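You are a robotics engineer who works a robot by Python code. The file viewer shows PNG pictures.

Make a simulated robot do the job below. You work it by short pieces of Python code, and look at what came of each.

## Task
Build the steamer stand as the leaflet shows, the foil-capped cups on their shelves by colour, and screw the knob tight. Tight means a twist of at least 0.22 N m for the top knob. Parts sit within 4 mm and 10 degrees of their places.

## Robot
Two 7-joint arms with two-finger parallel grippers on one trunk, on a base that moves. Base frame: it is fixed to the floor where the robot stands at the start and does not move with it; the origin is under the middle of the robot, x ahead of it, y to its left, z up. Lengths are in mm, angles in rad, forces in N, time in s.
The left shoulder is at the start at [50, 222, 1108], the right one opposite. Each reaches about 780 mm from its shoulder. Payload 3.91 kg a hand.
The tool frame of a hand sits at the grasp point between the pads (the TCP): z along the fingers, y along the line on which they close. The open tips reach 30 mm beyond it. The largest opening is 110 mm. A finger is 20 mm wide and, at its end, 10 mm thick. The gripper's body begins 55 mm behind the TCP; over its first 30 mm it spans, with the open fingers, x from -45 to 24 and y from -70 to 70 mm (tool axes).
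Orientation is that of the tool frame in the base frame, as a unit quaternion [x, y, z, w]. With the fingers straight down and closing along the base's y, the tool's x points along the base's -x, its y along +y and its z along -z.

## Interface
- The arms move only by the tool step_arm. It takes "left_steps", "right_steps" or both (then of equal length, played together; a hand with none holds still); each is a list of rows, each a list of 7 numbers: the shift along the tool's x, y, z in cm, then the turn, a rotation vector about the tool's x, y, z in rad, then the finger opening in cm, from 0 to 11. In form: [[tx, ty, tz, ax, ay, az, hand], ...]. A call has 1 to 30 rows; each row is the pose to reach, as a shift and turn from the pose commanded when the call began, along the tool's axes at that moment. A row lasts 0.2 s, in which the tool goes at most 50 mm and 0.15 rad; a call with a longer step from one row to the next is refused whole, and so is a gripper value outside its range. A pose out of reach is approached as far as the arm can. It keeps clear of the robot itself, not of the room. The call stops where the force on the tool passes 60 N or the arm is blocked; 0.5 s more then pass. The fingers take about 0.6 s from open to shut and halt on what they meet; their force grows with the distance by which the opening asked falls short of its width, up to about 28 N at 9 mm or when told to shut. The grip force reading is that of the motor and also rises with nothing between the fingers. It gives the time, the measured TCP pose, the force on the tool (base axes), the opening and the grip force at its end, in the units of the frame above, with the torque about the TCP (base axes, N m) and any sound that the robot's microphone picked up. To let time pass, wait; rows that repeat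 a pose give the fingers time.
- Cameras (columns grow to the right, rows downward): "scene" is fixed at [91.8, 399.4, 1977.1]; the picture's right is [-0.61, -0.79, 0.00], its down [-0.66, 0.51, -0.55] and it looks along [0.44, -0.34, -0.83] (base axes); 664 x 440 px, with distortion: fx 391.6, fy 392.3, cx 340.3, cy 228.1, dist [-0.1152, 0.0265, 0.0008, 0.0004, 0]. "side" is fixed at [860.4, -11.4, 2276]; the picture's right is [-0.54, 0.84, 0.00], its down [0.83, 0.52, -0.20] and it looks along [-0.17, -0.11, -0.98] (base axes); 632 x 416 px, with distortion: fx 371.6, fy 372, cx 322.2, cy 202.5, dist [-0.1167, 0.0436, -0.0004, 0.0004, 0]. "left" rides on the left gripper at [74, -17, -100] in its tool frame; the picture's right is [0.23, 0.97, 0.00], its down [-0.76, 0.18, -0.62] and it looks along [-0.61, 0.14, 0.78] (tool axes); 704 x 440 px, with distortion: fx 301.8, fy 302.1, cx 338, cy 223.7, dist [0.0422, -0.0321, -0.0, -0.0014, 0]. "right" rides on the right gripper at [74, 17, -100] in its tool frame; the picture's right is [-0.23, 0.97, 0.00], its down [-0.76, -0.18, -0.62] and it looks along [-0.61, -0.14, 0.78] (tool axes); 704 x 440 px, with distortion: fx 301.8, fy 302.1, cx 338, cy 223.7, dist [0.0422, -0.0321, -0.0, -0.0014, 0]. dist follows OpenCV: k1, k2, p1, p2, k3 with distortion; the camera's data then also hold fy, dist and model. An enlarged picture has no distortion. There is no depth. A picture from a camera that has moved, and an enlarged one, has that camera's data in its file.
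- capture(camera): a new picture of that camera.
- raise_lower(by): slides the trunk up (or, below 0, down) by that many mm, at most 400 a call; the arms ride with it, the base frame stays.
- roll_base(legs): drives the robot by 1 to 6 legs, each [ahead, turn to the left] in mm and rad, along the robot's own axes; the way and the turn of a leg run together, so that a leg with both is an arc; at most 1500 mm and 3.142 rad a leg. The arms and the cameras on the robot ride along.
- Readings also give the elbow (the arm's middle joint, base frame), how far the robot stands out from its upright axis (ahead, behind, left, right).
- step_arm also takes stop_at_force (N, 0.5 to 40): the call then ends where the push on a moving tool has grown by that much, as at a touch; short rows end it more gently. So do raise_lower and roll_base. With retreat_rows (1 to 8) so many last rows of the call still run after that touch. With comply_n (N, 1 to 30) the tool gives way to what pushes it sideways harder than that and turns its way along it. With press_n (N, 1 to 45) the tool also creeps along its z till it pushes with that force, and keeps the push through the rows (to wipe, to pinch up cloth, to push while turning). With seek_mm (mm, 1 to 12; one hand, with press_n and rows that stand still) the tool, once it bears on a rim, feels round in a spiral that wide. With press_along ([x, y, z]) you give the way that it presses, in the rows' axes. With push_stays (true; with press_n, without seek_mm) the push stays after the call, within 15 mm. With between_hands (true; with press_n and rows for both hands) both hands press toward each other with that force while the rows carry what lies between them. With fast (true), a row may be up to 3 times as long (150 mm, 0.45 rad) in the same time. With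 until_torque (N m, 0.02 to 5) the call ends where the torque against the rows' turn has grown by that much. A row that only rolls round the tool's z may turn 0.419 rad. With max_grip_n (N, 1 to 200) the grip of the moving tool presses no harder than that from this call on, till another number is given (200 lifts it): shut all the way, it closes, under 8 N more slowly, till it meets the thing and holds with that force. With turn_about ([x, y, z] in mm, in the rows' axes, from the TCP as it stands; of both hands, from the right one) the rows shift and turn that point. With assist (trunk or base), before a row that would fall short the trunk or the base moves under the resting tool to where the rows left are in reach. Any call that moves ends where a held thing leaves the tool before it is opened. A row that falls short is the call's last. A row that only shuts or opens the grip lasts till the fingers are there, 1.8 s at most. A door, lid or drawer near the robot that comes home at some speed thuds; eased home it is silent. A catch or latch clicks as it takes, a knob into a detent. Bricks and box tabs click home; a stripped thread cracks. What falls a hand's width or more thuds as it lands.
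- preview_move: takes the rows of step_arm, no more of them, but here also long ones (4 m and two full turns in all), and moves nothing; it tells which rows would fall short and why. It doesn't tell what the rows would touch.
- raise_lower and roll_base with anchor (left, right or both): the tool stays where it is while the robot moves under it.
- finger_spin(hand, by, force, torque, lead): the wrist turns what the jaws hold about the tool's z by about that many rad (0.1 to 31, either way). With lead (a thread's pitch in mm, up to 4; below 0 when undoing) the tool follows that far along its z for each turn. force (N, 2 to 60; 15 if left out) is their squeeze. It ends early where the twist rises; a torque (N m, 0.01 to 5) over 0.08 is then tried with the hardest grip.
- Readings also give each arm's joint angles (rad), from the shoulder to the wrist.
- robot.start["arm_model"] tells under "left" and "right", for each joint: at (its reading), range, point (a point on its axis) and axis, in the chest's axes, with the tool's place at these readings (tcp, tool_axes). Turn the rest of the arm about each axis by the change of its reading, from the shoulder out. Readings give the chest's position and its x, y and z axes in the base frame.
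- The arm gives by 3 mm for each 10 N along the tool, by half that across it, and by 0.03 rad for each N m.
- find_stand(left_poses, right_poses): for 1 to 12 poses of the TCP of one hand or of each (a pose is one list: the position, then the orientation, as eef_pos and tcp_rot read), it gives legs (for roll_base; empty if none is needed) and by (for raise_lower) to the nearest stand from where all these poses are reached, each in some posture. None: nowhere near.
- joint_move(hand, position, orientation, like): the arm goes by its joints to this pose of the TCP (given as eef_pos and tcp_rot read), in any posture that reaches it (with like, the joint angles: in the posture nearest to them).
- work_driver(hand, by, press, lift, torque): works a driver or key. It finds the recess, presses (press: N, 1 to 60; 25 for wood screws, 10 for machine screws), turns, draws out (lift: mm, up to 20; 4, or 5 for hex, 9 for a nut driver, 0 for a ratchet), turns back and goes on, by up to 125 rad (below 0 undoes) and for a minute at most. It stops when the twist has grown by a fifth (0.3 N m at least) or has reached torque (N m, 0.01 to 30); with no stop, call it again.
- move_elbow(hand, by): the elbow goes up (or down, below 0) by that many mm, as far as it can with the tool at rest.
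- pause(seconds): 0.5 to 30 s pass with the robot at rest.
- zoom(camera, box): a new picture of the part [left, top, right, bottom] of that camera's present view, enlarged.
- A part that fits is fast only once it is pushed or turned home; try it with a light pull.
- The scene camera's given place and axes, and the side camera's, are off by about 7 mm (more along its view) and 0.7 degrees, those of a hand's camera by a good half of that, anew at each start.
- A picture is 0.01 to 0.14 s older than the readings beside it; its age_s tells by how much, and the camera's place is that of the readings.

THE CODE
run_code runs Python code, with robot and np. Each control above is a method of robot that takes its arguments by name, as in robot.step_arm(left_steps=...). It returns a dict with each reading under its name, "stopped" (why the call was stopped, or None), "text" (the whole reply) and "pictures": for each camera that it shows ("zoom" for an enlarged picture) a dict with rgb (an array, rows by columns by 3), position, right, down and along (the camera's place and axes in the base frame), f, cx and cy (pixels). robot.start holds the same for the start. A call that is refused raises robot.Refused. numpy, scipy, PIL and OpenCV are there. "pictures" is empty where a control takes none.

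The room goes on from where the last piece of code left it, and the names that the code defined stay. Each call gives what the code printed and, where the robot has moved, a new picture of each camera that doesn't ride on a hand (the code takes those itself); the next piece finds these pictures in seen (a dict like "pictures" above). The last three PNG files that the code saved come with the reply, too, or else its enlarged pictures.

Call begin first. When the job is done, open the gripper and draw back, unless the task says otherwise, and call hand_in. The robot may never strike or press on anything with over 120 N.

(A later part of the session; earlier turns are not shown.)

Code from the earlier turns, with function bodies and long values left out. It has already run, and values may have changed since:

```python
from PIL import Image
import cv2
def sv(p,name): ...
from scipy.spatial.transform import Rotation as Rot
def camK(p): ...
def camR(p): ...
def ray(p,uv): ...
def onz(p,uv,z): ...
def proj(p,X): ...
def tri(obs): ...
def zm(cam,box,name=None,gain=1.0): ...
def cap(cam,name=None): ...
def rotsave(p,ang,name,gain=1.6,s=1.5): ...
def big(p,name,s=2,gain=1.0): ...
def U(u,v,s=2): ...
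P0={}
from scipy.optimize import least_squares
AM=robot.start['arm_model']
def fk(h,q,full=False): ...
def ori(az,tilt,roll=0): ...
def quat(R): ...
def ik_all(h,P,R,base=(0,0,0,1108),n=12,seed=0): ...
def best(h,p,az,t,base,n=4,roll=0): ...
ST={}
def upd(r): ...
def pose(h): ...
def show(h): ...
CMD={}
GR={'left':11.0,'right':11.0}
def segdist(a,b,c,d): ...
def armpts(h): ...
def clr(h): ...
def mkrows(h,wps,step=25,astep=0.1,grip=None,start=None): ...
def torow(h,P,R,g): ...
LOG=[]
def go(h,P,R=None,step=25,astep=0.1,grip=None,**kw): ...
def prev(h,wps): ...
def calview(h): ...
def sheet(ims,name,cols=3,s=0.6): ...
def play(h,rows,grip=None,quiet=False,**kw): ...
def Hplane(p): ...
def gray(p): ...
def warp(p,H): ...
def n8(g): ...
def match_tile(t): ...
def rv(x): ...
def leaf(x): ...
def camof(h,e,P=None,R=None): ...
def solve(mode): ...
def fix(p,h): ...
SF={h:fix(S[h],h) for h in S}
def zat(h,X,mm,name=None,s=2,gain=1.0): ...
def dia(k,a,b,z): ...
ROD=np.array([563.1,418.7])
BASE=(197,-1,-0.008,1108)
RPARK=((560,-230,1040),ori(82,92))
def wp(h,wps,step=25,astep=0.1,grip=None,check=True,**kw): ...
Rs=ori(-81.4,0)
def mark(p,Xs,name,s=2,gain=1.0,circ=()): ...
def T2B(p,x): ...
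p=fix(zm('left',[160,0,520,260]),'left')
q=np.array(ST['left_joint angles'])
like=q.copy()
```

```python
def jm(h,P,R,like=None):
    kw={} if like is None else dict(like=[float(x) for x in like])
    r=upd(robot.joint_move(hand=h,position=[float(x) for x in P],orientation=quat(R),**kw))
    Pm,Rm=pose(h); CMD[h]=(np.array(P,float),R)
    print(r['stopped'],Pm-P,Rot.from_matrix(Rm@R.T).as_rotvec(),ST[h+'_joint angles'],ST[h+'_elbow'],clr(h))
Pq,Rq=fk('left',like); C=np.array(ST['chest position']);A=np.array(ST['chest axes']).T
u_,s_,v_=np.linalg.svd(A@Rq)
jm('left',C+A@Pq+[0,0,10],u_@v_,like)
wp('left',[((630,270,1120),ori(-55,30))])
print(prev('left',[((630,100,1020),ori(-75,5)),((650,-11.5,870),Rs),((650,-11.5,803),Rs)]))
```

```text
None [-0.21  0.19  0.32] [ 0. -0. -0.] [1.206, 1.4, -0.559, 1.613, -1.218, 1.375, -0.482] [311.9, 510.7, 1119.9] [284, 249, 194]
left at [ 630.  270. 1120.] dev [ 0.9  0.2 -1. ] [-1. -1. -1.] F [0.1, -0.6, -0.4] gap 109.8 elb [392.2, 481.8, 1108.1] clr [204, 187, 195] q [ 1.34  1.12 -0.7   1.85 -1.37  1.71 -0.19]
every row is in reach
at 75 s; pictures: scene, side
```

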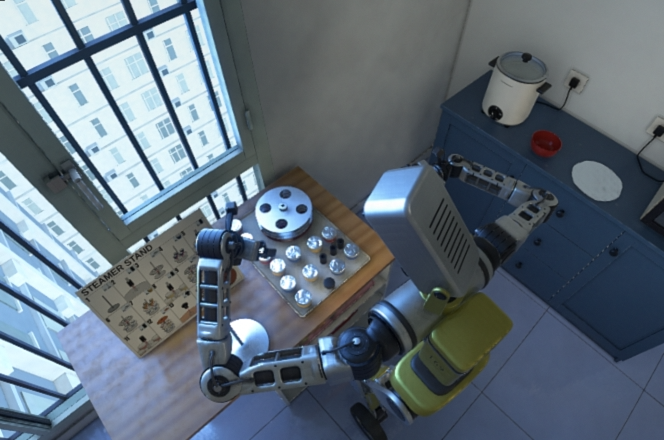

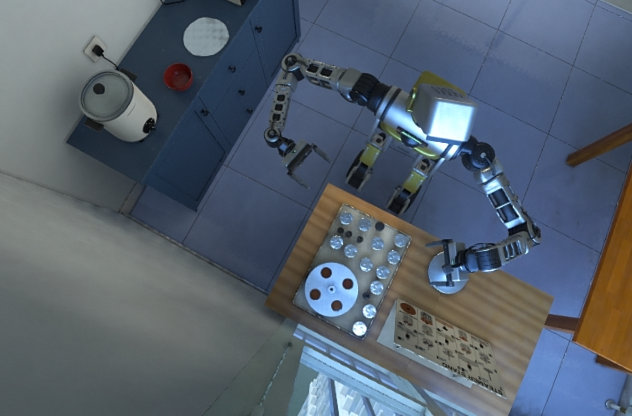

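```python
def elbow(h,by):
    r=upd(robot.move_elbow(hand=h,by=by)); print('elbow',r['stopped'],ST[h+'_elbow'],clr(h),np.array(ST[h+'_joint angles']),pose(h)[0]-CMD[h][0])
def sgo(h,wps,seg=4,lim=120,step=25,astep=0.1,grip=None,verbose=False,**kw):
    wps=[(np.array(p,float),R) for p,R in wps]
    t=prev(h,wps)
    if 'every row is in reach' not in t: print('PREVIEW:',t); return False
    rows=mkrows(h,wps,step,astep); mn=[999]*3
    for i in range(0,len(rows),seg):
        last=i+seg>=len(rows)
        if not play(h,rows[i:i+seg],grip,quiet=not(last or verbose),**kw): return False
        c=clr(h); mn=np.minimum(mn,c)
        if min(c[:2])<lim:
            print('elbow near rod',c,ST[h+'_elbow']); elbow(h,50)
            if min(clr(h)[:2])<lim-15: print('halt'); return False
    print('  min clr',mn); return True
sgo('left',[((630,100,1020),ori(-75,5)),((650,-11.5,870),Rs)],grip=3.6,verbose=True)
def look(name='a.png',circ=(),box=[160,0,520,260],gain=1.3,h='left',s=2):
    p=fix(zm(h,box),h)
    mark(p,[T2B(p,[sx*10,sy*ST[h+'_finger_gap']/2,30]) for sx in(-1,1) for sy in(-1,1)],name,circ=circ,gain=gain,s=s); return p
p=look(circ=[(P0[k],13) for k in('sp1','sp2','sp3')])
```

```text
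left at [ 630.  185. 1070.] dev [-1.7 -1.9 -0.1] [ 3.  1. -2.] F [-0.3, 0.3, 0.4] gap 35.4 elb [454.2, 432.7, 1106.6] clr [141, 139, 250] q [ 1.4   0.86 -0.92  1.9  -1.49  1.8  -0.11]
left at [ 630.  100. 1020.] dev [-0.3  0.5  0.8] [6. 2. 2.] F [0.4, -0.4, 0.7] gap 35.4 elb [509.4, 370.0, 1130.0] clr [135, 135, 326] q [ 1.54  0.58 -1.27  1.78 -1.52  1.78 -0.1 ]
left at [640.    44.25 945.  ] dev [ 0.1  -1.75 -0.3 ] [-0. -1. -3.] F [0.2, -0.7, 0.4] gap 35.4 elb [531.0, 317.6, 1094.3] clr [135, 135, 380] q [ 1.44  0.4  -1.39  1.66 -1.68  1.67 -0.12]
left at [650.  -11.5 870. ] dev [ 2.2 -2.5 -0.7] [ 2. -1. -2.] F [-0.4, -0.6, 1.1] gap 35.4 elb [538.5, 254.2, 1066.0] clr [175, 175, 441] q [ 1.35  0.18 -1.5   1.42 -1.79  1.57 -0.18]
  min clr [135 135 250]
at 80 s; pictures: scene, side, a.png
```

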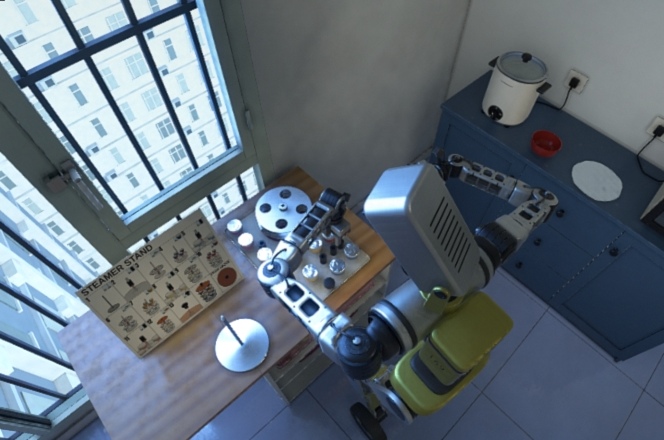

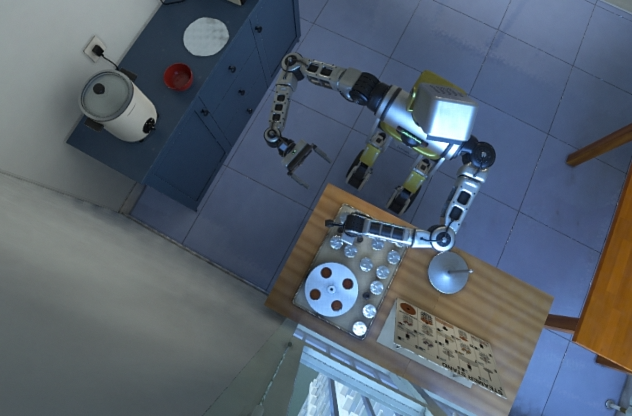

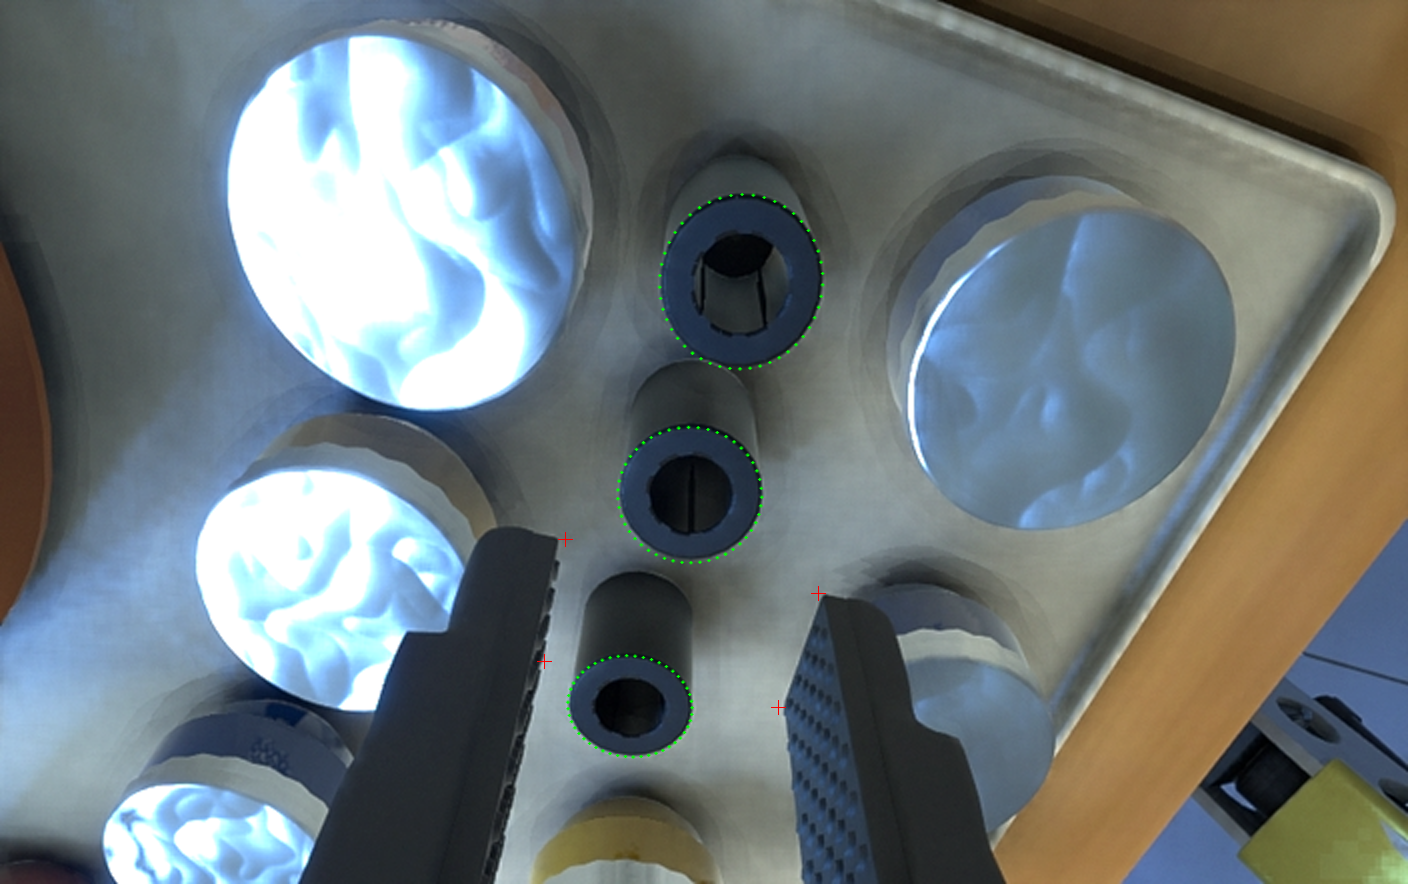

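```python
def est(h):
    p=fix(cap(h),h); return p['P'],p['R']
def devi(h): 
    P,R=est(h); return P-CMD[h][0]
def grip(h,g,**kw):
    return play(h,[CMD[h]],g,quiet=True,**kw) and (print('gap',ST[h+'_finger_gap'],'gf',ST[h+'_grasp_force'],'F',ST[h+'_contact_force'],'T',ST[h+'_wrist_torque']) or True)
d=devi('left'); print(d)
go('left',np.array([650,-11.5,835])-d*[.7,.7,0],step=15)
d2=devi('left'); print(d2); d=(d+d2)/2
go('left',np.array([650,-11.5,803])-d,step=6,stop_at_force=5); print(devi('left'))
p=look(circ=[(P0[k],13) for k in('sp1','sp2','sp3')],s=1)
```

```text
[ 1.87 -1.7  -0.66]
left at [648.69 -10.31 835.  ] dev [ 1.71 -0.29 -0.8 ] [ 0. -3. -2.] F [0.1, 0.6, 1.4] gap 35.4 elb [536.3, 252.6, 1046.4] clr [172, 172, 438] q [ 1.29  0.18 -1.54  1.4  -1.84  1.5  -0.2 ]
[ 0.79 -0.73 -0.81]
left at [648.67 -10.28 803.74] dev [-0.37  0.58  0.76] [ 0. -3. -2.] F [0.1, 0.7, -0.1] gap 35.4 elb [530.6, 251.0, 1031.8] clr [172, 172, 437] q [ 1.25  0.17 -1.57  1.36 -1.88  1.45 -0.21]
[-0.11  0.51  0.33]
at 83 s; pictures: scene, side, a.png
```

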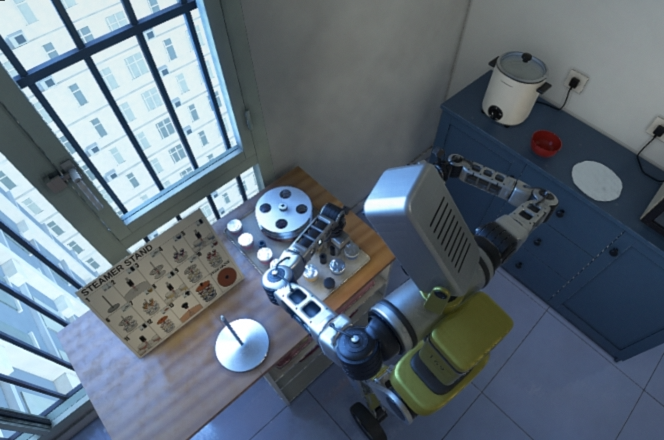

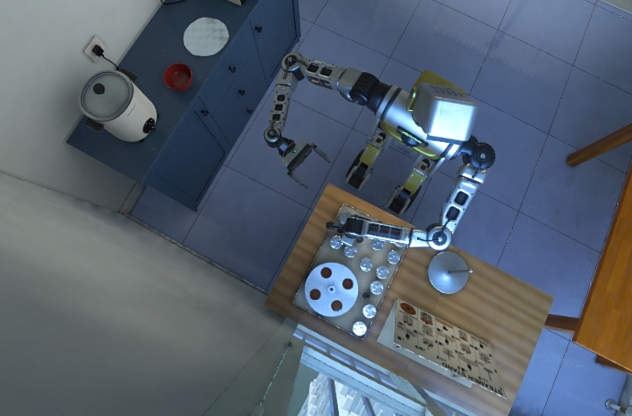

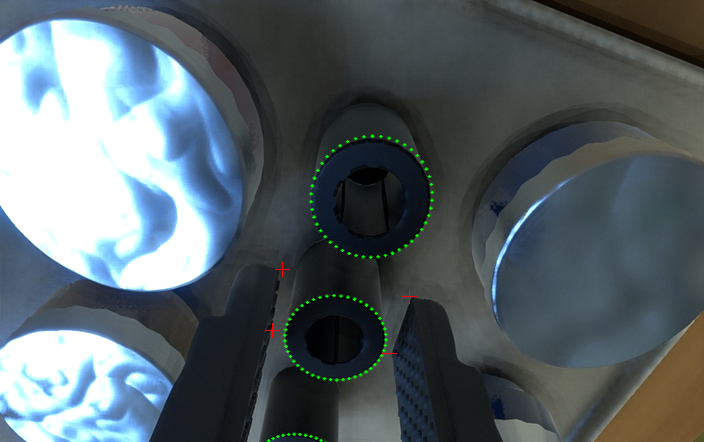

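```python
grip('left',0,max_grip_n=15)
zpick=est('left')[0][2]
go('left',CMD['left'][0]+[0,0,70],step=15)
STG=np.array([545.,272.])
sgo('left',[((600,100,900),ori(-70,0)),((*STG,880),ori(-60,0))],verbose=True)
p=look(s=1)
```

```text
gap 24.3 gf 12.7 F [0.1, 0.0, 0.6] T [0.02, 0.05, 0.02]
left at [648.67 -10.28 873.74] dev [-0.57  1.08  0.46] [ 0. -3. -2.] F [0.4, -0.6, -0.2] gap 24.3 elb [537.3, 258.2, 1066.8] clr [171, 171, 437] q [ 1.36  0.2  -1.5   1.45 -1.78  1.57 -0.17]
left at [609.73  77.94 894.75] dev [-1.03  1.76 -1.45] [ 1.  2. -3.] F [0.4, 0.3, -0.1] gap 24.3 elb [514.2, 349.2, 1076.3] clr [104, 104, 342] q [ 1.35  0.53 -1.46  1.83 -1.75  1.62  0.03]
elbow near rod [104, 104, 342] [514.2, 349.2, 1076.3]
elbow None [516.8, 351.7, 1117.3] [131, 131, 342] [ 1.55  0.53 -1.69  1.83 -1.62  1.45  0.05] [-0.63  1.36 -2.05]
left at [579.38 164.5  892.5 ] dev [-3.27 -1.    0.4 ] [ 0.  0. -1.] F [-0.6, -0.4, 0.8] gap 24.3 elb [467.1, 426.6, 1117.9] clr [142, 129, 255] q [ 1.55  0.84 -1.7   2.06 -1.65  1.45  0.08]
left at [551.88 250.5  882.5 ] dev [-1.58 -1.    2.5 ] [ 1.  2. -6.] F [-0.2, 0.5, 0.1] gap 24.3 elb [389.7, 485.6, 1114.0] clr [210, 131, 170] q [ 1.52  1.15 -1.71  2.17 -1.69  1.44 -0.04]
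left at [545. 272. 880.] dev [ 0.  -1.9  2.2] [ 4.  2. -0.] F [1.0, 0.3, 0.1] gap 24.3 elb [370.8, 496.4, 1117.0] clr [230, 127, 149] q [ 1.51  1.23 -1.71  2.18 -1.7   1.43 -0.08]
  min clr [104 104 149]
at 90 s; pictures: scene, side, a.png
```

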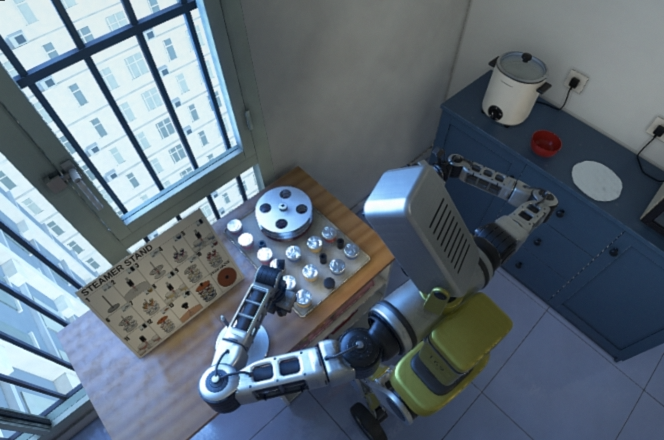

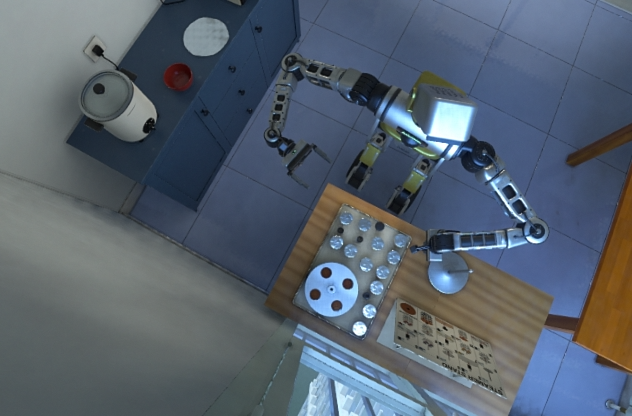

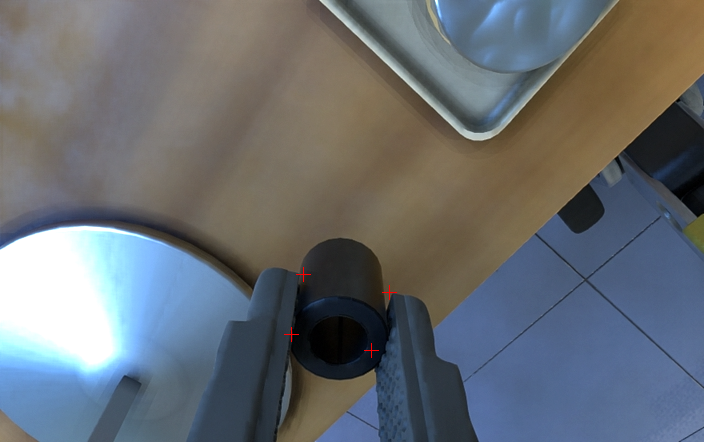

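```python
print(zpick)
go('left',(*STG,825),step=15)
go('left',(*STG,812),step=8)
ok=go('left',(*STG,794),step=1.5,stop_at_force=2.5); print(ok,est('left')[0],clr('left'))
```

```text
803.9211393105666
left at [545. 272. 825.] dev [-0.8  1.4  0.4] [-3. -1. -0.] F [0.5, -0.2, -0.9] gap 24.3 elb [372.1, 489.3, 1101.1] clr [219, 108, 146] q [ 1.36  1.2  -1.76  2.12 -1.84  1.28 -0.07]
left at [545. 272. 812.] dev [-1.2  0.7  1.2] [-3. -1. -0.] F [0.3, 0.0, 0.6] gap 24.3 elb [378.2, 491.5, 1099.2] clr [215, 107, 147] q [ 1.33  1.19 -1.77  2.1  -1.87  1.25 -0.07]
["stopped in row 11 (left hand): the force on the tool changed by as much as was asked; the commanded pose now lies on the row's line, as far along as the tool got"]
!! stopped/short: stopped in row 11 (left hand): the force on the tool changed by as much as was asked; the commanded pose now lies on the row's line, as far along as the tool got at [545.4 272.4 799.3] [0.4 0.4 5.3] [-0. -0. -0.] F [0.6, -0.2, 0.2]
False [544.8  272.51 799.7 ] [210, 105, 148]
at 95 s; pictures: scene, side
```

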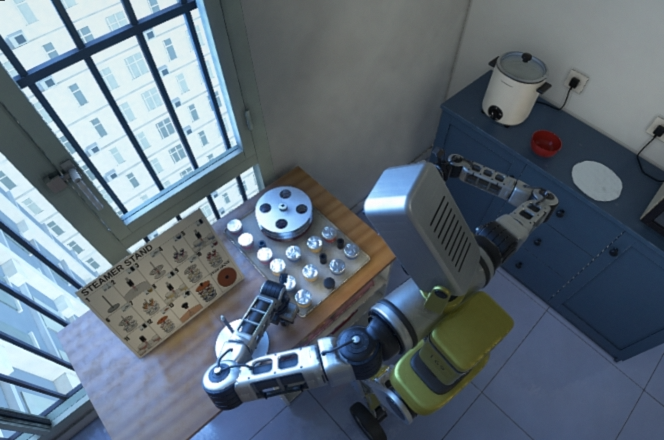

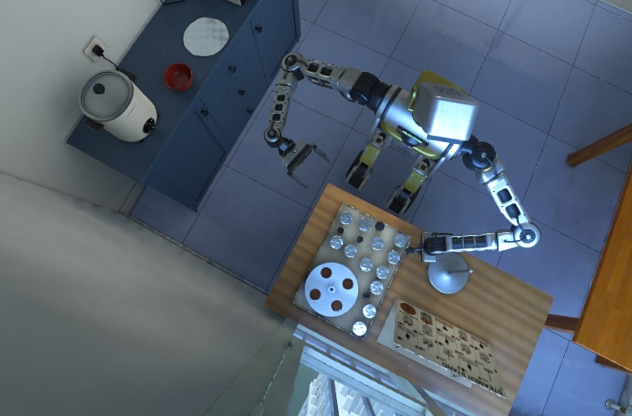

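```python
import re
def play(h,rows,grip=None,quiet=False,**kw):
    if grip is not None: GR[h]=grip
    for i in range(0,len(rows),30):
        ch=rows[i:i+30]; c0=CMD[h]
        r=upd(robot.step_arm(**{h+'_steps':[torow(h,P,R,GR[h]) for P,R in ch]},**kw))
        Pm,Rm=pose(h); dev=Pm-ch[-1][0]; da=Rot.from_matrix(Rm@ch[-1][1].T).as_rotvec()
        ex=[l for l in r['text'].split('\n') if not l.startswith(('left_','right_','chest','trunk tr','robot x','stands','time_s','left joints allow','right joints allow'))]
        if r['stopped'] and "on the row's line" in r['stopped']:
            Pm=est(h)[0]; k=int(re.search(r'row (\d+)',r['stopped']).group(1))-1
            seq=[c0]+list(ch); best_=None
            for j in range(0,min(k+1,len(ch))):
                a,b=seq[j][0],seq[j+1][0]; L_=np.dot(b-a,b-a); s=np.clip(np.dot(Pm-a,b-a)/L_,0,1) if L_>1e-9 else 1
                X=a+(b-a)*s; e=np.linalg.norm(X-Pm)
                if best_ is None or e<=best_[0]+1e-9: best_=(e,X,seq[j+1][1])
            CMD[h]=(best_[1],best_[2])
            print('touch in row',k+1,'at',Pm,'cmd',best_[1],'F',ST[h+'_contact_force'],'T',ST[h+'_wrist_torque'],[l for l in ex if not l.startswith('stopped')]); return False
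        if ex: print(ex)
        if r['stopped'] or any('out of reach' in l for l in ex) or np.linalg.norm(dev)>8 or np.linalg.norm(da)>0.05:
            print('!! stopped/short:',r['stopped'],'at',Pm,dev,da,'F',ST[h+'_contact_force'])
            CMD[h]=(Pm,Rm); return False
        CMD[h]=ch[-1]; LOG.append((h,ch[-1][0].copy(),ch[-1][1].copy(),dev,da))
    if not quiet:
        print(h,'at',CMD[h][0],'dev',dev,(da*1000).round(0),'F',ST[h+'_contact_force'],'gap',ST[h+'_finger_gap'],'elb',ST[h+'_elbow'],'clr',clr(h),'q',np.array(ST[h+'_joint angles']))
    return True
CMD['left']=(np.array([*STG,799.5]),ori(-60,0))
grip('left',4.4)
go('left',(*STG,870),step=15)
RW=ori(-30,55); G=19.
def tcp_for(X,R,g=G): return np.array(X,float)-R[:,2]*g
SPZ=790-4.3
sgo('left',[(tcp_for((*STG,850),RW),RW)],seg=3,verbose=True,lim=100)
p=look(circ=[((*STG,SPZ),13)])
```

```text
gap 44.6 gf 0.0 F [0.2, -1.0, 0.3] T [-0.03, 0.0, -0.02]
left at [545. 272. 870.] dev [ 0.7  1.2 -0.7] [-3. -1. -0.] F [0.1, -0.1, 0.6] gap 44.6 elb [367.0, 494.7, 1111.9] clr [232, 122, 146] q [ 1.43  1.23 -1.68  2.17 -1.75  1.4  -0.09]
left at [541.32 274.12 867.52] dev [-0.82 -0.42  0.18] [ 1.  2. -1.] F [0.6, 1.0, 0.4] gap 44.6 elb [312.1, 511.4, 1115.9] clr [284, 128, 129] q [ 1.35  1.43 -1.67  2.28 -1.85  1.1  -0.01]
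left at [537.65 276.24 865.04] dev [-0.75  0.16 -1.84] [-7.  2. -0.] F [0.2, 0.0, -0.4] gap 44.6 elb [260.6, 520.4, 1125.3] clr [325, 132, 129] q [ 1.26  1.6  -1.71  2.35 -2.01  0.73  0.1 ]
left at [533.97 278.37 862.55] dev [-0.17 -0.17  0.85] [-2.  3. -1.] F [0.1, 0.1, 0.4] gap 44.6 elb [229.9, 521.7, 1131.7] clr [347, 157, 134] q [ 1.22  1.71 -1.86  2.38 -2.46  0.36  0.5 ]
left at [531.52 279.78 860.9 ] dev [-0.02  0.92 -1.3 ] [2. 4. 2.] F [-0.3, -0.4, -0.1] gap 44.6 elb [193.0, 514.7, 1099.8] clr [360, 177, 136] q [ 1.78  1.82 -2.5   2.37 -2.88  0.24  0.81]
  min clr [284 128 129]
at 101 s; pictures: scene, side, a.png
```

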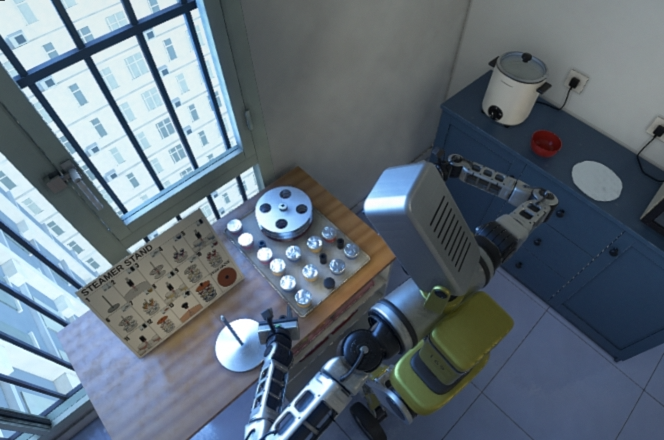

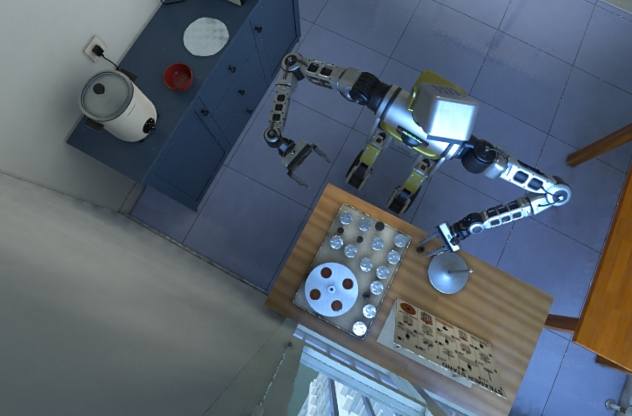

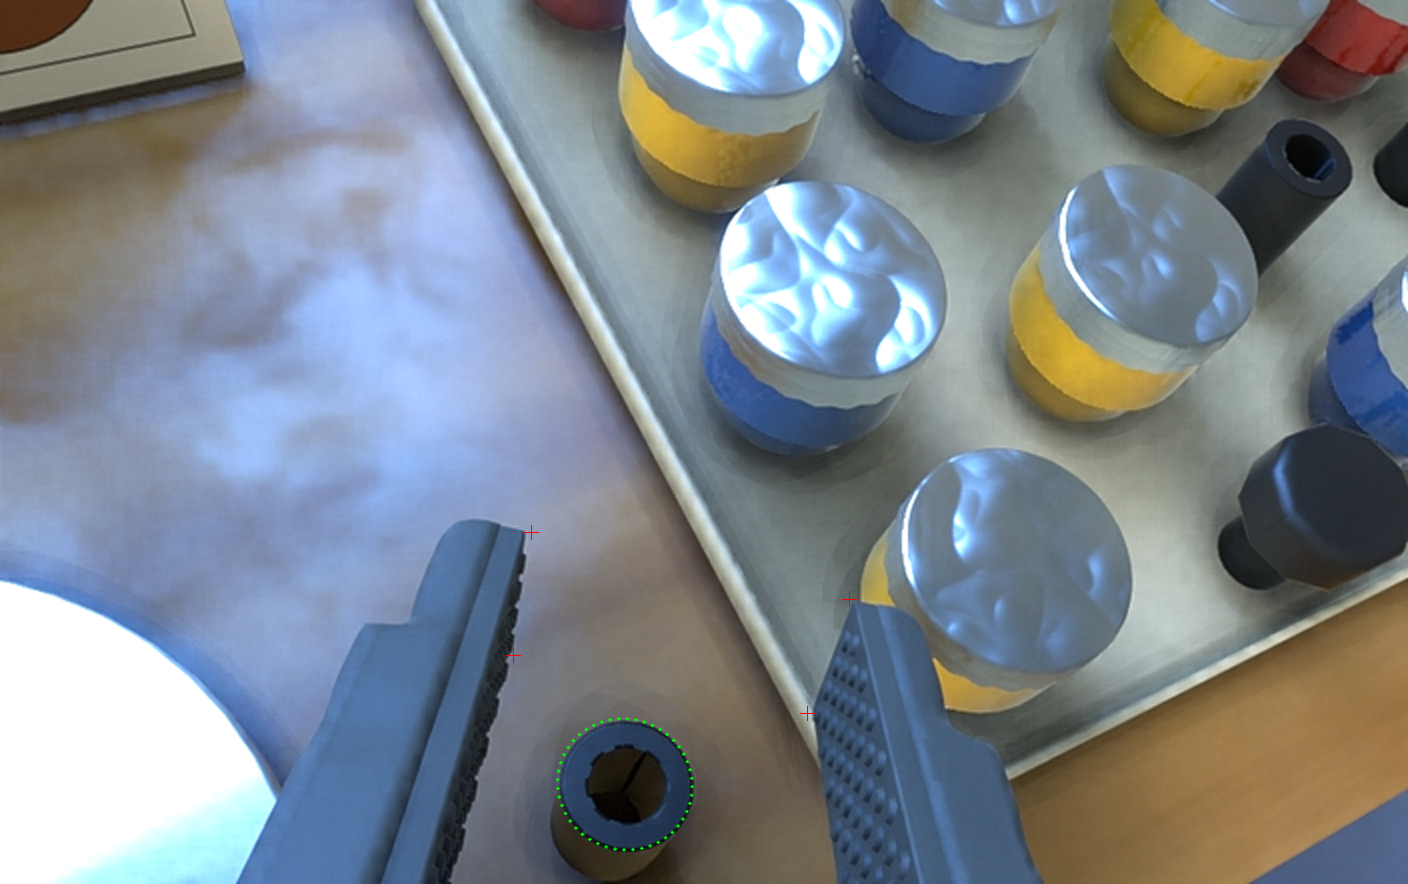

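```python
elbow('left',-100)
go('left',tcp_for((*STG,800),RW),step=15); d=devi('left'); print(d)
go('left',tcp_for((*STG,772),RW)-d*.6,step=6,stop_at_force=5); print(devi('left'))
p=look(circ=[((*STG,SPZ),13)],s=1)
```

```text
elbow None [187.4, 510.3, 1096.8] [362, 176, 135] [ 1.84  1.84 -2.55  2.37 -2.79  0.25  0.7 ] [-0.32  0.82 -1.3 ]
['left hand out of reach, approached as far as the arm can: row 1 (row 1: joint 3, 5 at its end (1 is at the shoulder); short by 7.0 mm and 0.0 rad)']
!! stopped/short: None at [531.8 280.1 855.7] [ 0.28  0.32 44.8 ] [ 0.  0. -0.] F [0.5, 0.3, 0.8]
[-0.3   0.99  0.16]
['left hand out of reach, approached as far as the arm can: row 1 (row 1: joint 3, 5 at its end (1 is at the shoulder); short by 4.0 mm and 0.0 rad)']
!! stopped/short: None at [530.9 281.9 855. ] [-0.8   2.71 72.2 ] [ 0.  0. -0.] F [-0.6, 0.3, -0.7]
[-0.13 -0.04 -0.41]
at 103 s; pictures: scene, side, a.png
```

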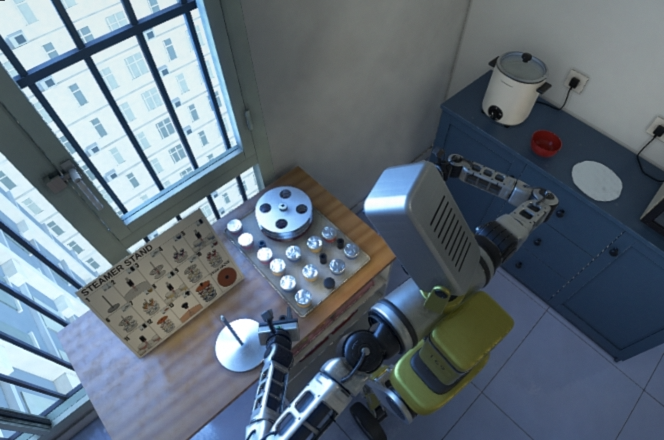

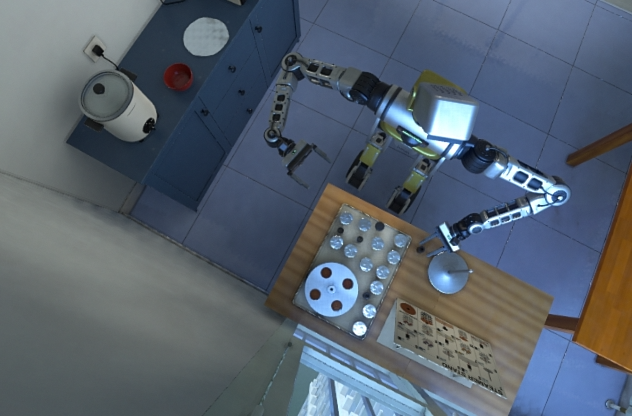

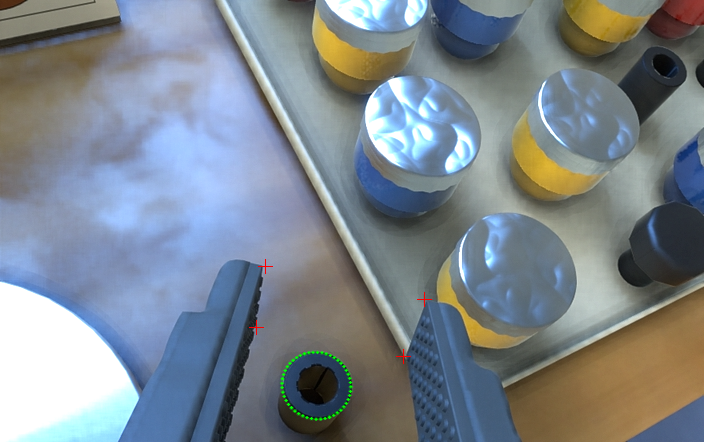

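```python
def chestT(base): 
    return np.array([base[0],base[1],base[3]],float),Rot.from_rotvec([0,0,base[2]]).as_matrix()
def swivel_target(h,Pc,Rc,psi):
    S_=np.array(AM[h]['point'][1]); W=Pc-Rc[:,2]*190; n=(W-S_)/np.linalg.norm(W-S_)
    dn=np.array([0,0,-1.]); dn=dn-n*(dn@n); dn/=np.linalg.norm(dn); out=np.cross(n,dn)*(1 if h=='left' else -1)
    return S_,n,np.cos(psi)*dn+np.sin(psi)*out
def ik_psi(h,P,R,psi,base,q0):
    C,A=chestT(base); Pc=A.T@(np.array(P,float)-C); Rc=A.T@R
    S_,n,u=swivel_target(h,Pc,Rc,np.radians(psi))
    def f(q):
        p,r,pts=fk(h,q,True); e=pts[3]-S_; e=e-n*(e@n); e/=np.linalg.norm(e)
        return np.r_[(p-Pc)/50,Rot.from_matrix(r@Rc.T).as_rotvec()*4,(e-u)*3]
    s=least_squares(f,q0,max_nfev=30)
    if s.cost>1e-3: return None
    q=(s.x+np.pi)%(2*np.pi)-np.pi
    return q,A@fk(h,q,True)[2][3]+C
def branches(q):
    w=lambda a:(a+np.pi)%(2*np.pi)-np.pi
    sh=[q[:3],np.array([w(q[0]+np.pi),np.pi-q[1],w(q[2]+np.pi)])]; wr=[q[4:],np.array([w(q[4]+np.pi),-q[5],w(q[6]+np.pi)])]
    sh.sort(key=lambda a:a[1]); wr.sort(key=lambda a:-a[1]); return sh,wr
def table(h,P,R,base,psis=(30,50,70,90,110,130)):
    q0=np.array([1.0,1.0,-1.0,1.8,-1.2,1.0,0])
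    for psi in psis:
        o=ik_psi(h,P,R,psi,base,q0)
        if o is None: print('   ',psi,None); continue
        q0=o[0]; sh,wr=branches(o[0]); print('   ',psi,'elb',o[1].round(),'A',sh[0],'B',sh[1],'q4 %.2f'%o[0][3],'w+',wr[0])
for X in [(*STG,772),(*ROD,780),(*ROD,1050),(873,44,845)]:
    print(X); table('left',tcp_for(X,RW),RW,BASE)
```

```text
(np.float64(545.0), np.float64(272.0), 772)
    30 elb [124. 278. 843.] A [-0.5   0.16  0.47] B [ 2.64  2.98 -2.67] q4 2.22 w+ [-2.09  1.13 -0.86]
    50 elb [108. 355. 882.] A [-0.63  0.44  0.34] B [ 2.51  2.7  -2.8 ] q4 2.22 w+ [-2.04  0.85 -0.69]
    70 elb [119. 425. 934.] A [-0.73  0.74  0.23] B [ 2.41  2.4  -2.91] q4 2.22 w+ [-2.07  0.56 -0.46]
    90 elb [155. 480. 993.] A [-0.83  1.04  0.14] B [ 2.32  2.1  -3.  ] q4 2.22 w+ [-2.34  0.3  -0.01]
    110 elb [ 212.  512. 1052.] A [-0.9   1.35  0.05] B [ 2.24  1.79 -3.09] q4 2.22 w+ [2.81 0.21 1.3 ]
    130 elb [ 283.  517. 1104.] A [ 2.12  1.49 -3.14] B [-1.02  1.66  0.01] q4 2.22 w+ [2.16 0.42 2.14]
(np.float64(563.1), np.float64(418.7), 780)
    30 elb [189. 336. 839.] A [-0.27  0.35  0.79] B [ 2.87  2.8  -2.35] q4 1.83 w+ [-1.83  1.39 -1.09]
    50 elb [151. 388. 881.] A [-0.47  0.55  0.66] B [ 2.67  2.59 -2.49] q4 1.83 w+ [-1.64  1.11 -1.04]
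    70 elb [136. 438. 937.] A [-0.67  0.77  0.56] B [ 2.47  2.37 -2.58] q4 1.83 w+ [-1.42  0.83 -1.05]
    90 elb [ 145.  479. 1000.] A [-0.89  1.01  0.51] B [ 2.25  2.13 -2.63] q4 1.83 w+ [-1.11  0.57 -1.18]
    110 elb [ 177.  507. 1064.] A [-1.22  1.24  0.59] B [ 1.92  1.9  -2.55] q4 1.83 w+ [-0.51  0.36 -1.62]
    130 elb [ 228.  518. 1119.] A [-2.2   1.42  1.34] B [ 0.94  1.72 -1.81] q4 1.83 w+ [ 0.47  0.35 -2.44]
(np.float64(563.1), np.float64(418.7), 1050)
    30 elb [252. 464. 935.] A [-0.06  0.9   0.97] B [ 3.08  2.24 -2.17] q4 2.07 w+ [-1.52  1.69 -0.35]
    50 elb [191. 488. 988.] A [-0.52  1.04  1.17] B [ 2.62  2.1  -1.97] q4 2.07 w+ [-1.35  1.39 -0.39]
    70 elb [ 148.  497. 1059.] A [-1.14  1.11  1.53] B [ 2.    2.03 -1.62] q4 2.07 w+ [-1.14  1.1  -0.49]
    90 elb [ 128.  492. 1141.] A [-1.78  1.07  1.91] B [ 1.37  2.07 -1.23] q4 2.07 w+ [-0.86  0.84 -0.69]
    110 elb [ 133.  471. 1222.] A [-2.27  0.93  2.14] B [ 0.87  2.21 -1.  ] q4 2.07 w+ [-0.42  0.66 -1.05]
    130 elb [ 162.  438. 1293.] A [-2.64  0.76  2.23] B [ 0.51  2.38 -0.91] q4 2.07 w+ [ 0.16  0.62 -1.56]
(873, 44, 845)
    30 elb [470. 254. 911.] A [ 0.79  0.16 -0.58] B [-2.36  2.99  2.56] q4 1.20 w+ [-2.59  0.86 -0.04]
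    50 elb [487. 292. 943.] A [ 0.92  0.3  -0.9 ] B [-2.22  2.84  2.24] q4 1.20 w+ [-2.46  0.74  0.18]
    70 elb [504. 315. 986.] A [ 1.1   0.39 -1.25] B [-2.04  2.75  1.89] q4 1.20 w+ [-2.36  0.61  0.42]
    90 elb [ 520.  321. 1035.] A [ 1.31  0.42 -1.63] B [-1.83  2.72  1.52] q4 1.20 w+ [-2.31  0.46  0.69]
    110 elb [ 533.  309. 1084.] A [ 1.51  0.37 -2.  ] B [-1.63  2.77  1.15] q4 1.20 w+ [-2.36  0.32  1.06]
    130 elb [ 540.  281. 1127.] A [ 1.68  0.26 -2.34] B [-1.46  2.88  0.8 ] q4 1.20 w+ [-2.72  0.2   1.72]
at 103 s; pictures: none, as the robot has not moved
```

```python
for bx in (90,):
  b=(bx,0,0,1108)
  for X,R in [((*STG,772),RW),((*ROD,780),RW),((*ROD,1050),RW)]:
    print(bx,X); table('left',tcp_for(X,R),R,b,psis=(50,70,90,110))
  for ph in (50.5,140.5,230.5,320.5):
    R=ori(ph,-12); X=np.r_[ROD+66*np.array([np.cos(np.radians(ph)),np.sin(np.radians(ph))]),830]
    print(bx,ph); table('left',tcp_for(X,R),R,b,psis=(70,90,110))
```

```text
90 (np.float64(545.0), np.float64(272.0), 772)
    50 elb [113. 408. 876.] A [-0.2   0.67  0.02] B [ 2.94  2.47 -3.12] q4 1.95 w+ [-2.12  0.78 -0.44]
    70 elb [131. 463. 932.] A [-0.16  0.96 -0.21] B [2.98 2.19 2.93] q4 1.95 w+ [-2.13  0.52 -0.19]
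    90 elb [166. 497. 995.] A [ 0.09  1.22 -0.64] B [-3.05  1.93  2.5 ] q4 1.95 w+ [-2.37  0.29  0.28]
    110 elb [ 214.  507. 1059.] A [ 1.02  1.33 -1.74] B [-2.12  1.81  1.4 ] q4 1.95 w+ [2.89 0.2  1.52]
90 (np.float64(563.1), np.float64(418.7), 780)
    50 elb [136. 428. 892.] A [-0.11  0.75  0.29] B [ 3.04  2.4  -2.86] q4 1.56 w+ [-1.66  0.98 -0.95]
    70 elb [131. 471. 943.] A [-0.17  0.98  0.08] B [ 2.97  2.16 -3.06] q4 1.56 w+ [-1.41  0.73 -0.96]
    90 elb [ 144.  501. 1001.] A [-0.14  1.22 -0.2 ] B [3.   1.92 2.94] q4 1.56 w+ [-1.05  0.5  -1.1 ]
    110 elb [ 174.  514. 1059.] A [ 0.42  1.43 -1.  ] B [-2.72  1.71  2.14] q4 1.56 w+ [-0.37  0.33 -1.58]
90 (np.float64(563.1), np.float64(418.7), 1050)
    50 elb [ 179.  499. 1003.] A [0.19 1.17 0.4 ] B [-2.95  1.98 -2.74] q4 1.79 w+ [-1.52  1.32 -0.38]
    70 elb [ 145.  518. 1067.] A [-0.28  1.4   0.63] B [ 2.87  1.74 -2.51] q4 1.79 w+ [-1.29  1.05 -0.43]
    90 elb [ 128.  519. 1140.] A [-2.32  1.42  2.44] B [ 0.82  1.72 -0.71] q4 1.79 w+ [-0.98  0.8  -0.58]
    110 elb [ 129.  501. 1213.] A [-2.86  1.19  2.74] B [ 0.28  1.95 -0.4 ] q4 1.79 w+ [-0.53  0.61 -0.89]
90 50.5
    70 elb [ 357.  418. 1048.] A [ 1.26  0.77 -1.05] B [-1.88  2.37  2.09] q4 0.59 w+ [-1.81  1.72  0.65]
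    90 elb [ 358.  422. 1071.] A [ 1.39  0.8  -1.48] B [-1.75  2.34  1.66] q4 0.59 w+ [-1.48  1.61  0.66]
    110 elb [ 362.  420. 1093.] A [ 1.53  0.79 -1.91] B [-1.61  2.35  1.23] q4 0.59 w+ [-1.15  1.51  0.63]
90 140.5
    70 elb [ 192.  497. 1004.] A [ 0.29  1.19 -0.18] B [-2.85  1.95  2.96] q4 1.60 w+ [-1.82  1.53  2.55]
    90 elb [ 193.  513. 1070.] A [ 0.76  1.41 -0.88] B [-2.38  1.74  2.26] q4 1.60 w+ [-1.58  1.28  2.59]
    110 elb [ 209.  511. 1136.] A [ 2.18  1.36 -2.54] B [-0.96  1.78  0.61] q4 1.60 w+ [-1.33  1.02  2.55]
90 230.5
    70 elb [246. 477. 994.] A [ 0.65  1.07 -0.66] B [-2.49  2.07  2.48] q4 1.88 w+ [-2.15  1.71 -1.7 ]
    90 elb [ 256.  494. 1070.] A [ 1.22  1.22 -1.4 ] B [-1.92  1.93  1.74] q4 1.88 w+ [-1.94  1.46 -1.57]
    110 elb [ 274.  486. 1145.] A [ 1.93  1.14 -2.27] B [-1.21  2.    0.87] q4 1.88 w+ [-1.76  1.18 -1.49]
90 320.5
    70 elb [ 364.  402. 1027.] A [ 1.18  0.71 -1.07] B [-1.96  2.43  2.07] q4 1.04 w+ [-2.03  1.81 -0.45]
    90 elb [ 368.  411. 1070.] A [ 1.4   0.75 -1.52] B [-1.74  2.39  1.62] q4 1.04 w+ [-1.72  1.64 -0.4 ]
    110 elb [ 376.  405. 1114.] A [ 1.63  0.72 -1.98] B [-1.51  2.42  1.16] q4 1.04 w+ [-1.42  1.47 -0.4 ]
at 103 s; pictures: none, as the robot has not moved
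```

```python
def drive(d,turn=0):
    old={h:(CMD[h][0].copy(),CMD[h][1].copy(),*est(h)) for h in CMD}
    r=upd(robot.roll_base(legs=[[float(d),float(turn)]],stop_at_force=10))
    # rigid shift of both commanded poses, estimated from both hands
    yaw=np.mean([Rot.from_matrix(est(h)[1]@old[h][3].T).as_rotvec()[2] for h in CMD]); Rz=rv([0,0,yaw])
    t=np.mean([est(h)[0]-Rz@old[h][2] for h in CMD],axis=0); t[2]=0
    for h in CMD: CMD[h]=(Rz@old[h][0]+t,Rz@old[h][1])
    print('drive',r['stopped'],ST['robot x, y, heading'],'yaw',round(yaw,4),'dev',devi('left'),devi('right'))
drive(-80)
def curbase(): return (*ST['chest position'][:2],float(np.arctan2(ST['chest axes'][0][1],ST['chest axes'][0][0])),ST['chest position'][2])
Pg=np.array([470,280,930.])
o=ik_psi('left',Pg,RW,70,curbase(),np.array([-0.1,0.96,-0.2,1.95,-2.1,0.52,-0.2])); print(o)
q0=np.array(ST['left_joint angles']); C,A=chestT(curbase())
for s in np.linspace(0,1,7):
    P,R,pts=fk('left',q0+(o[0]-q0)*s,True); print((C+A@P).round(),(A@R)[:,2],(C+A@pts[3]).round())
```

```text
drive None [117.9, -4.3, -0.01] yaw -0.0005 dev [ 0.01  0.03 -1.53] [-0.02 -1.28  2.49]
(array([-0.72,  0.94,  0.54,  2.45, -2.01,  0.79, -0.09]), array([ 72.13, 469.27, 997.82]))
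[450. 282. 856.] [ 0.71 -0.41 -0.58] [ 111.  513. 1100.]
[473. 275. 876.] [ 0.67 -0.39 -0.63] [ 153.  520. 1127.]
[489. 226. 891.] [ 0.62 -0.46 -0.63] [ 196.  518. 1118.]
[494. 176. 908.] [ 0.59 -0.55 -0.59] [ 217.  511. 1080.]
[496. 160. 927.] [ 0.6  -0.6  -0.53] [ 202.  500. 1031.]
[494. 197. 935.] [ 0.65 -0.56 -0.51] [149. 486. 997.]
[470. 280. 930.] [ 0.71 -0.41 -0.57] [ 72. 469. 998.]
at 105 s; pictures: scene, side
```

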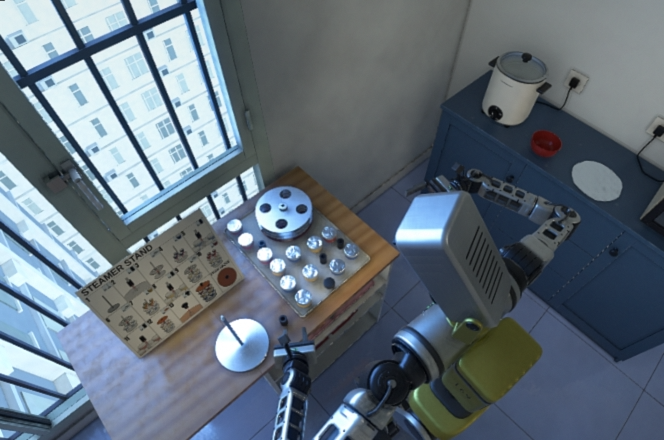

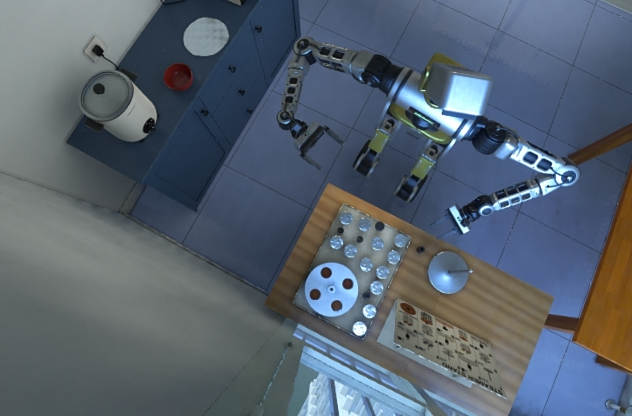

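```python
Pg=np.array([515,270,930.])
o=ik_psi('left',Pg,RW,70,curbase(),o[0]); print(o)
jm('left',Pg,RW,o[0])
if wp('left',[(tcp_for((*STG,810),RW),RW)],step=20):
    d=devi('left'); print(d)
    wp('left',[(tcp_for((*STG,772),RW)-d*.6,RW)],step=6,stop_at_force=5); print(devi('left'))
p=look(circ=[((*STG,SPZ),13)],s=1)
```

```text
(array([-0.43,  1.06,  0.26,  2.34, -2.09,  0.78,  0.06]), array([129.41, 485.11, 999.31]))
None [-0.1  0.4  0.5] [-0. -0. -0.] [-0.424, 1.037, 0.279, 2.347, -2.077, 0.805, 0.028] [125.8, 482.1, 994.0] [421, 197, 153]
left at [531.52 279.78 820.9 ] dev [-1.02 -1.78 -0.7 ] [-2. -4. -1.] F [-0.6, 0.6, 1.3] gap 44.6 elb [124.0, 457.3, 954.6] clr [423, 178, 138] q [-0.36  0.92 -0.02  2.07 -2.14  0.57 -0.22]
[-0.94 -1.6  -0.53]
left at [532.08 280.74 783.21] dev [0.52 0.06 0.39] [ 2.  4. -0.] F [-1.1, 0.2, 0.4] gap 44.6 elb [130.5, 452.5, 947.7] clr [421, 176, 135] q [-0.32  0.89 -0.12  1.96 -2.12  0.49 -0.29]
[ 0.38 -0.53  0.1 ]
at 113 s; pictures: scene, side, a.png
```

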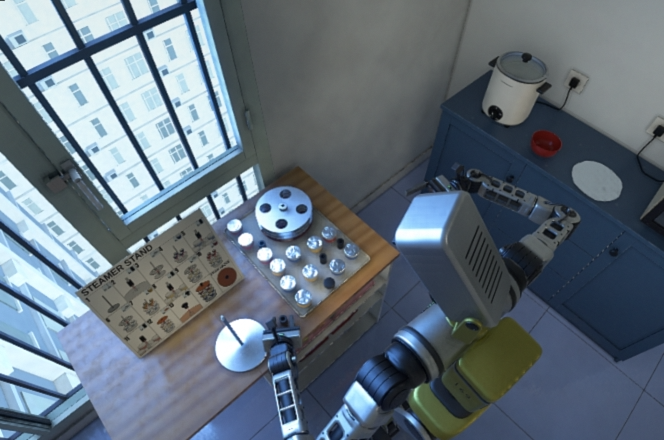

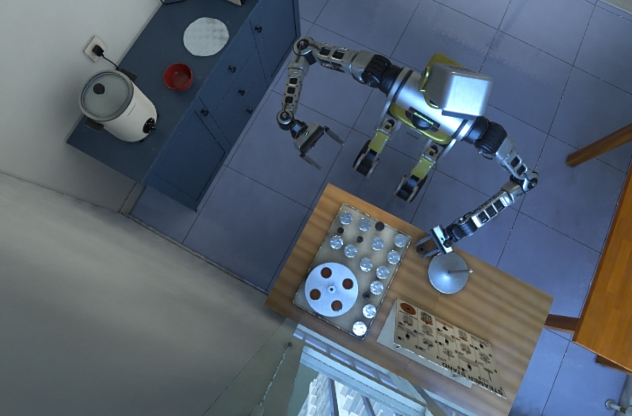

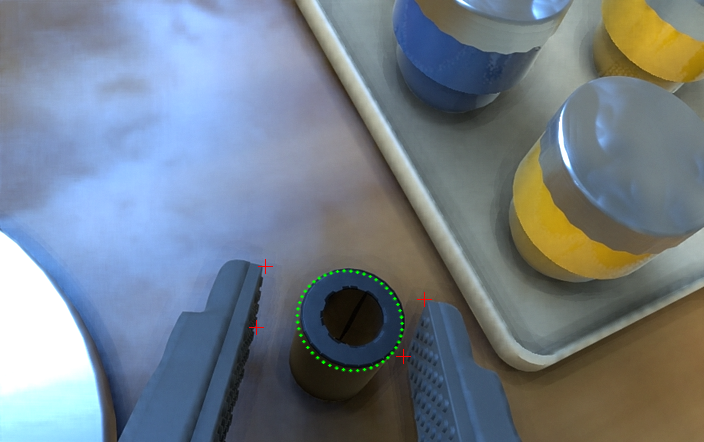

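```python
grip('left',0,max_grip_n=20)
Pg,Rg=est('left'); print(Pg)
go('left',CMD['left'][0]+[0,0,30],step=10)
sgo('left',[(tcp_for((545,272,1065),RW),RW),(tcp_for((*ROD,1065),RW),RW),(tcp_for((*ROD,1040),RW),RW)],seg=8,verbose=True)
ROBS=((500,130,1000),ori(72,102))
print(prev('right',[((520,-60,1020),ori(76,98)),ROBS]))
wp('right',[((520,-60,1020),ori(76,98)),ROBS])
pr=zat('right',[*ROD,1020],50,'a.png'); cap('right','b.png'); p=look('c.png',circ=[((*ROD,1040+13.7),13)],s=1)
```

```text
gap 24.5 gf 17.2 F [0.3, 0.5, -0.2] T [-0.02, 0.03, 0.01]
[532.09 280.42 784.54]
left at [532.08 280.74 813.21] dev [-0.78  0.26  0.89] [ 2.  4. -0.] F [0.3, 0.6, -0.5] gap 24.5 elb [128.3, 460.1, 957.8] clr [422, 176, 135] q [-0.35  0.93 -0.04  2.05 -2.13  0.56 -0.22]
left at [ 531.67  280.04 1004.26] dev [-0.87  1.66 -0.26] [ 1.  4. -3.] F [-0.9, -0.2, -0.4] gap 24.5 elb [159.5, 501.0, 1027.4] clr [402, 201, 135] q [-0.28  1.19  0.39  2.33 -1.86  0.94  0.1 ]
left at [ 546.6   402.03 1075.9 ] dev [ 2.5  -0.53 -0.7 ] [ 1.  2. -3.] F [0.0, -0.7, -0.7] gap 24.5 elb [172.5, 500.5, 1030.1] clr [394, 233, 64] q [-0.16  1.18  0.66  1.96 -1.48  1.24 -0.32]
left at [ 549.62  426.48 1050.9 ] dev [ 2.18 -1.58  2.7 ] [ 1.  2. -3.] F [0.3, 0.2, 0.3] gap 24.5 elb [167.4, 497.3, 1018.6] clr [395, 223, 40] q [-0.17  1.14  0.66  1.89 -1.48  1.24 -0.43]
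  min clr [394 201  40]
every row is in reach
right at [ 500.  130. 1000.] dev [ 0.5 -1.   0.4] [-5. -0. -1.] F [0.0, 0.0, -0.2] gap 110.1 elb [352.5, -317.8, 919.2] clr [753, 482, 297] q [ 0.69  0.38 -1.22  1.91 -1.06 -0.03 -1.3 ]
at 124 s; pictures: scene, side, a.png, b.png, c.png
```

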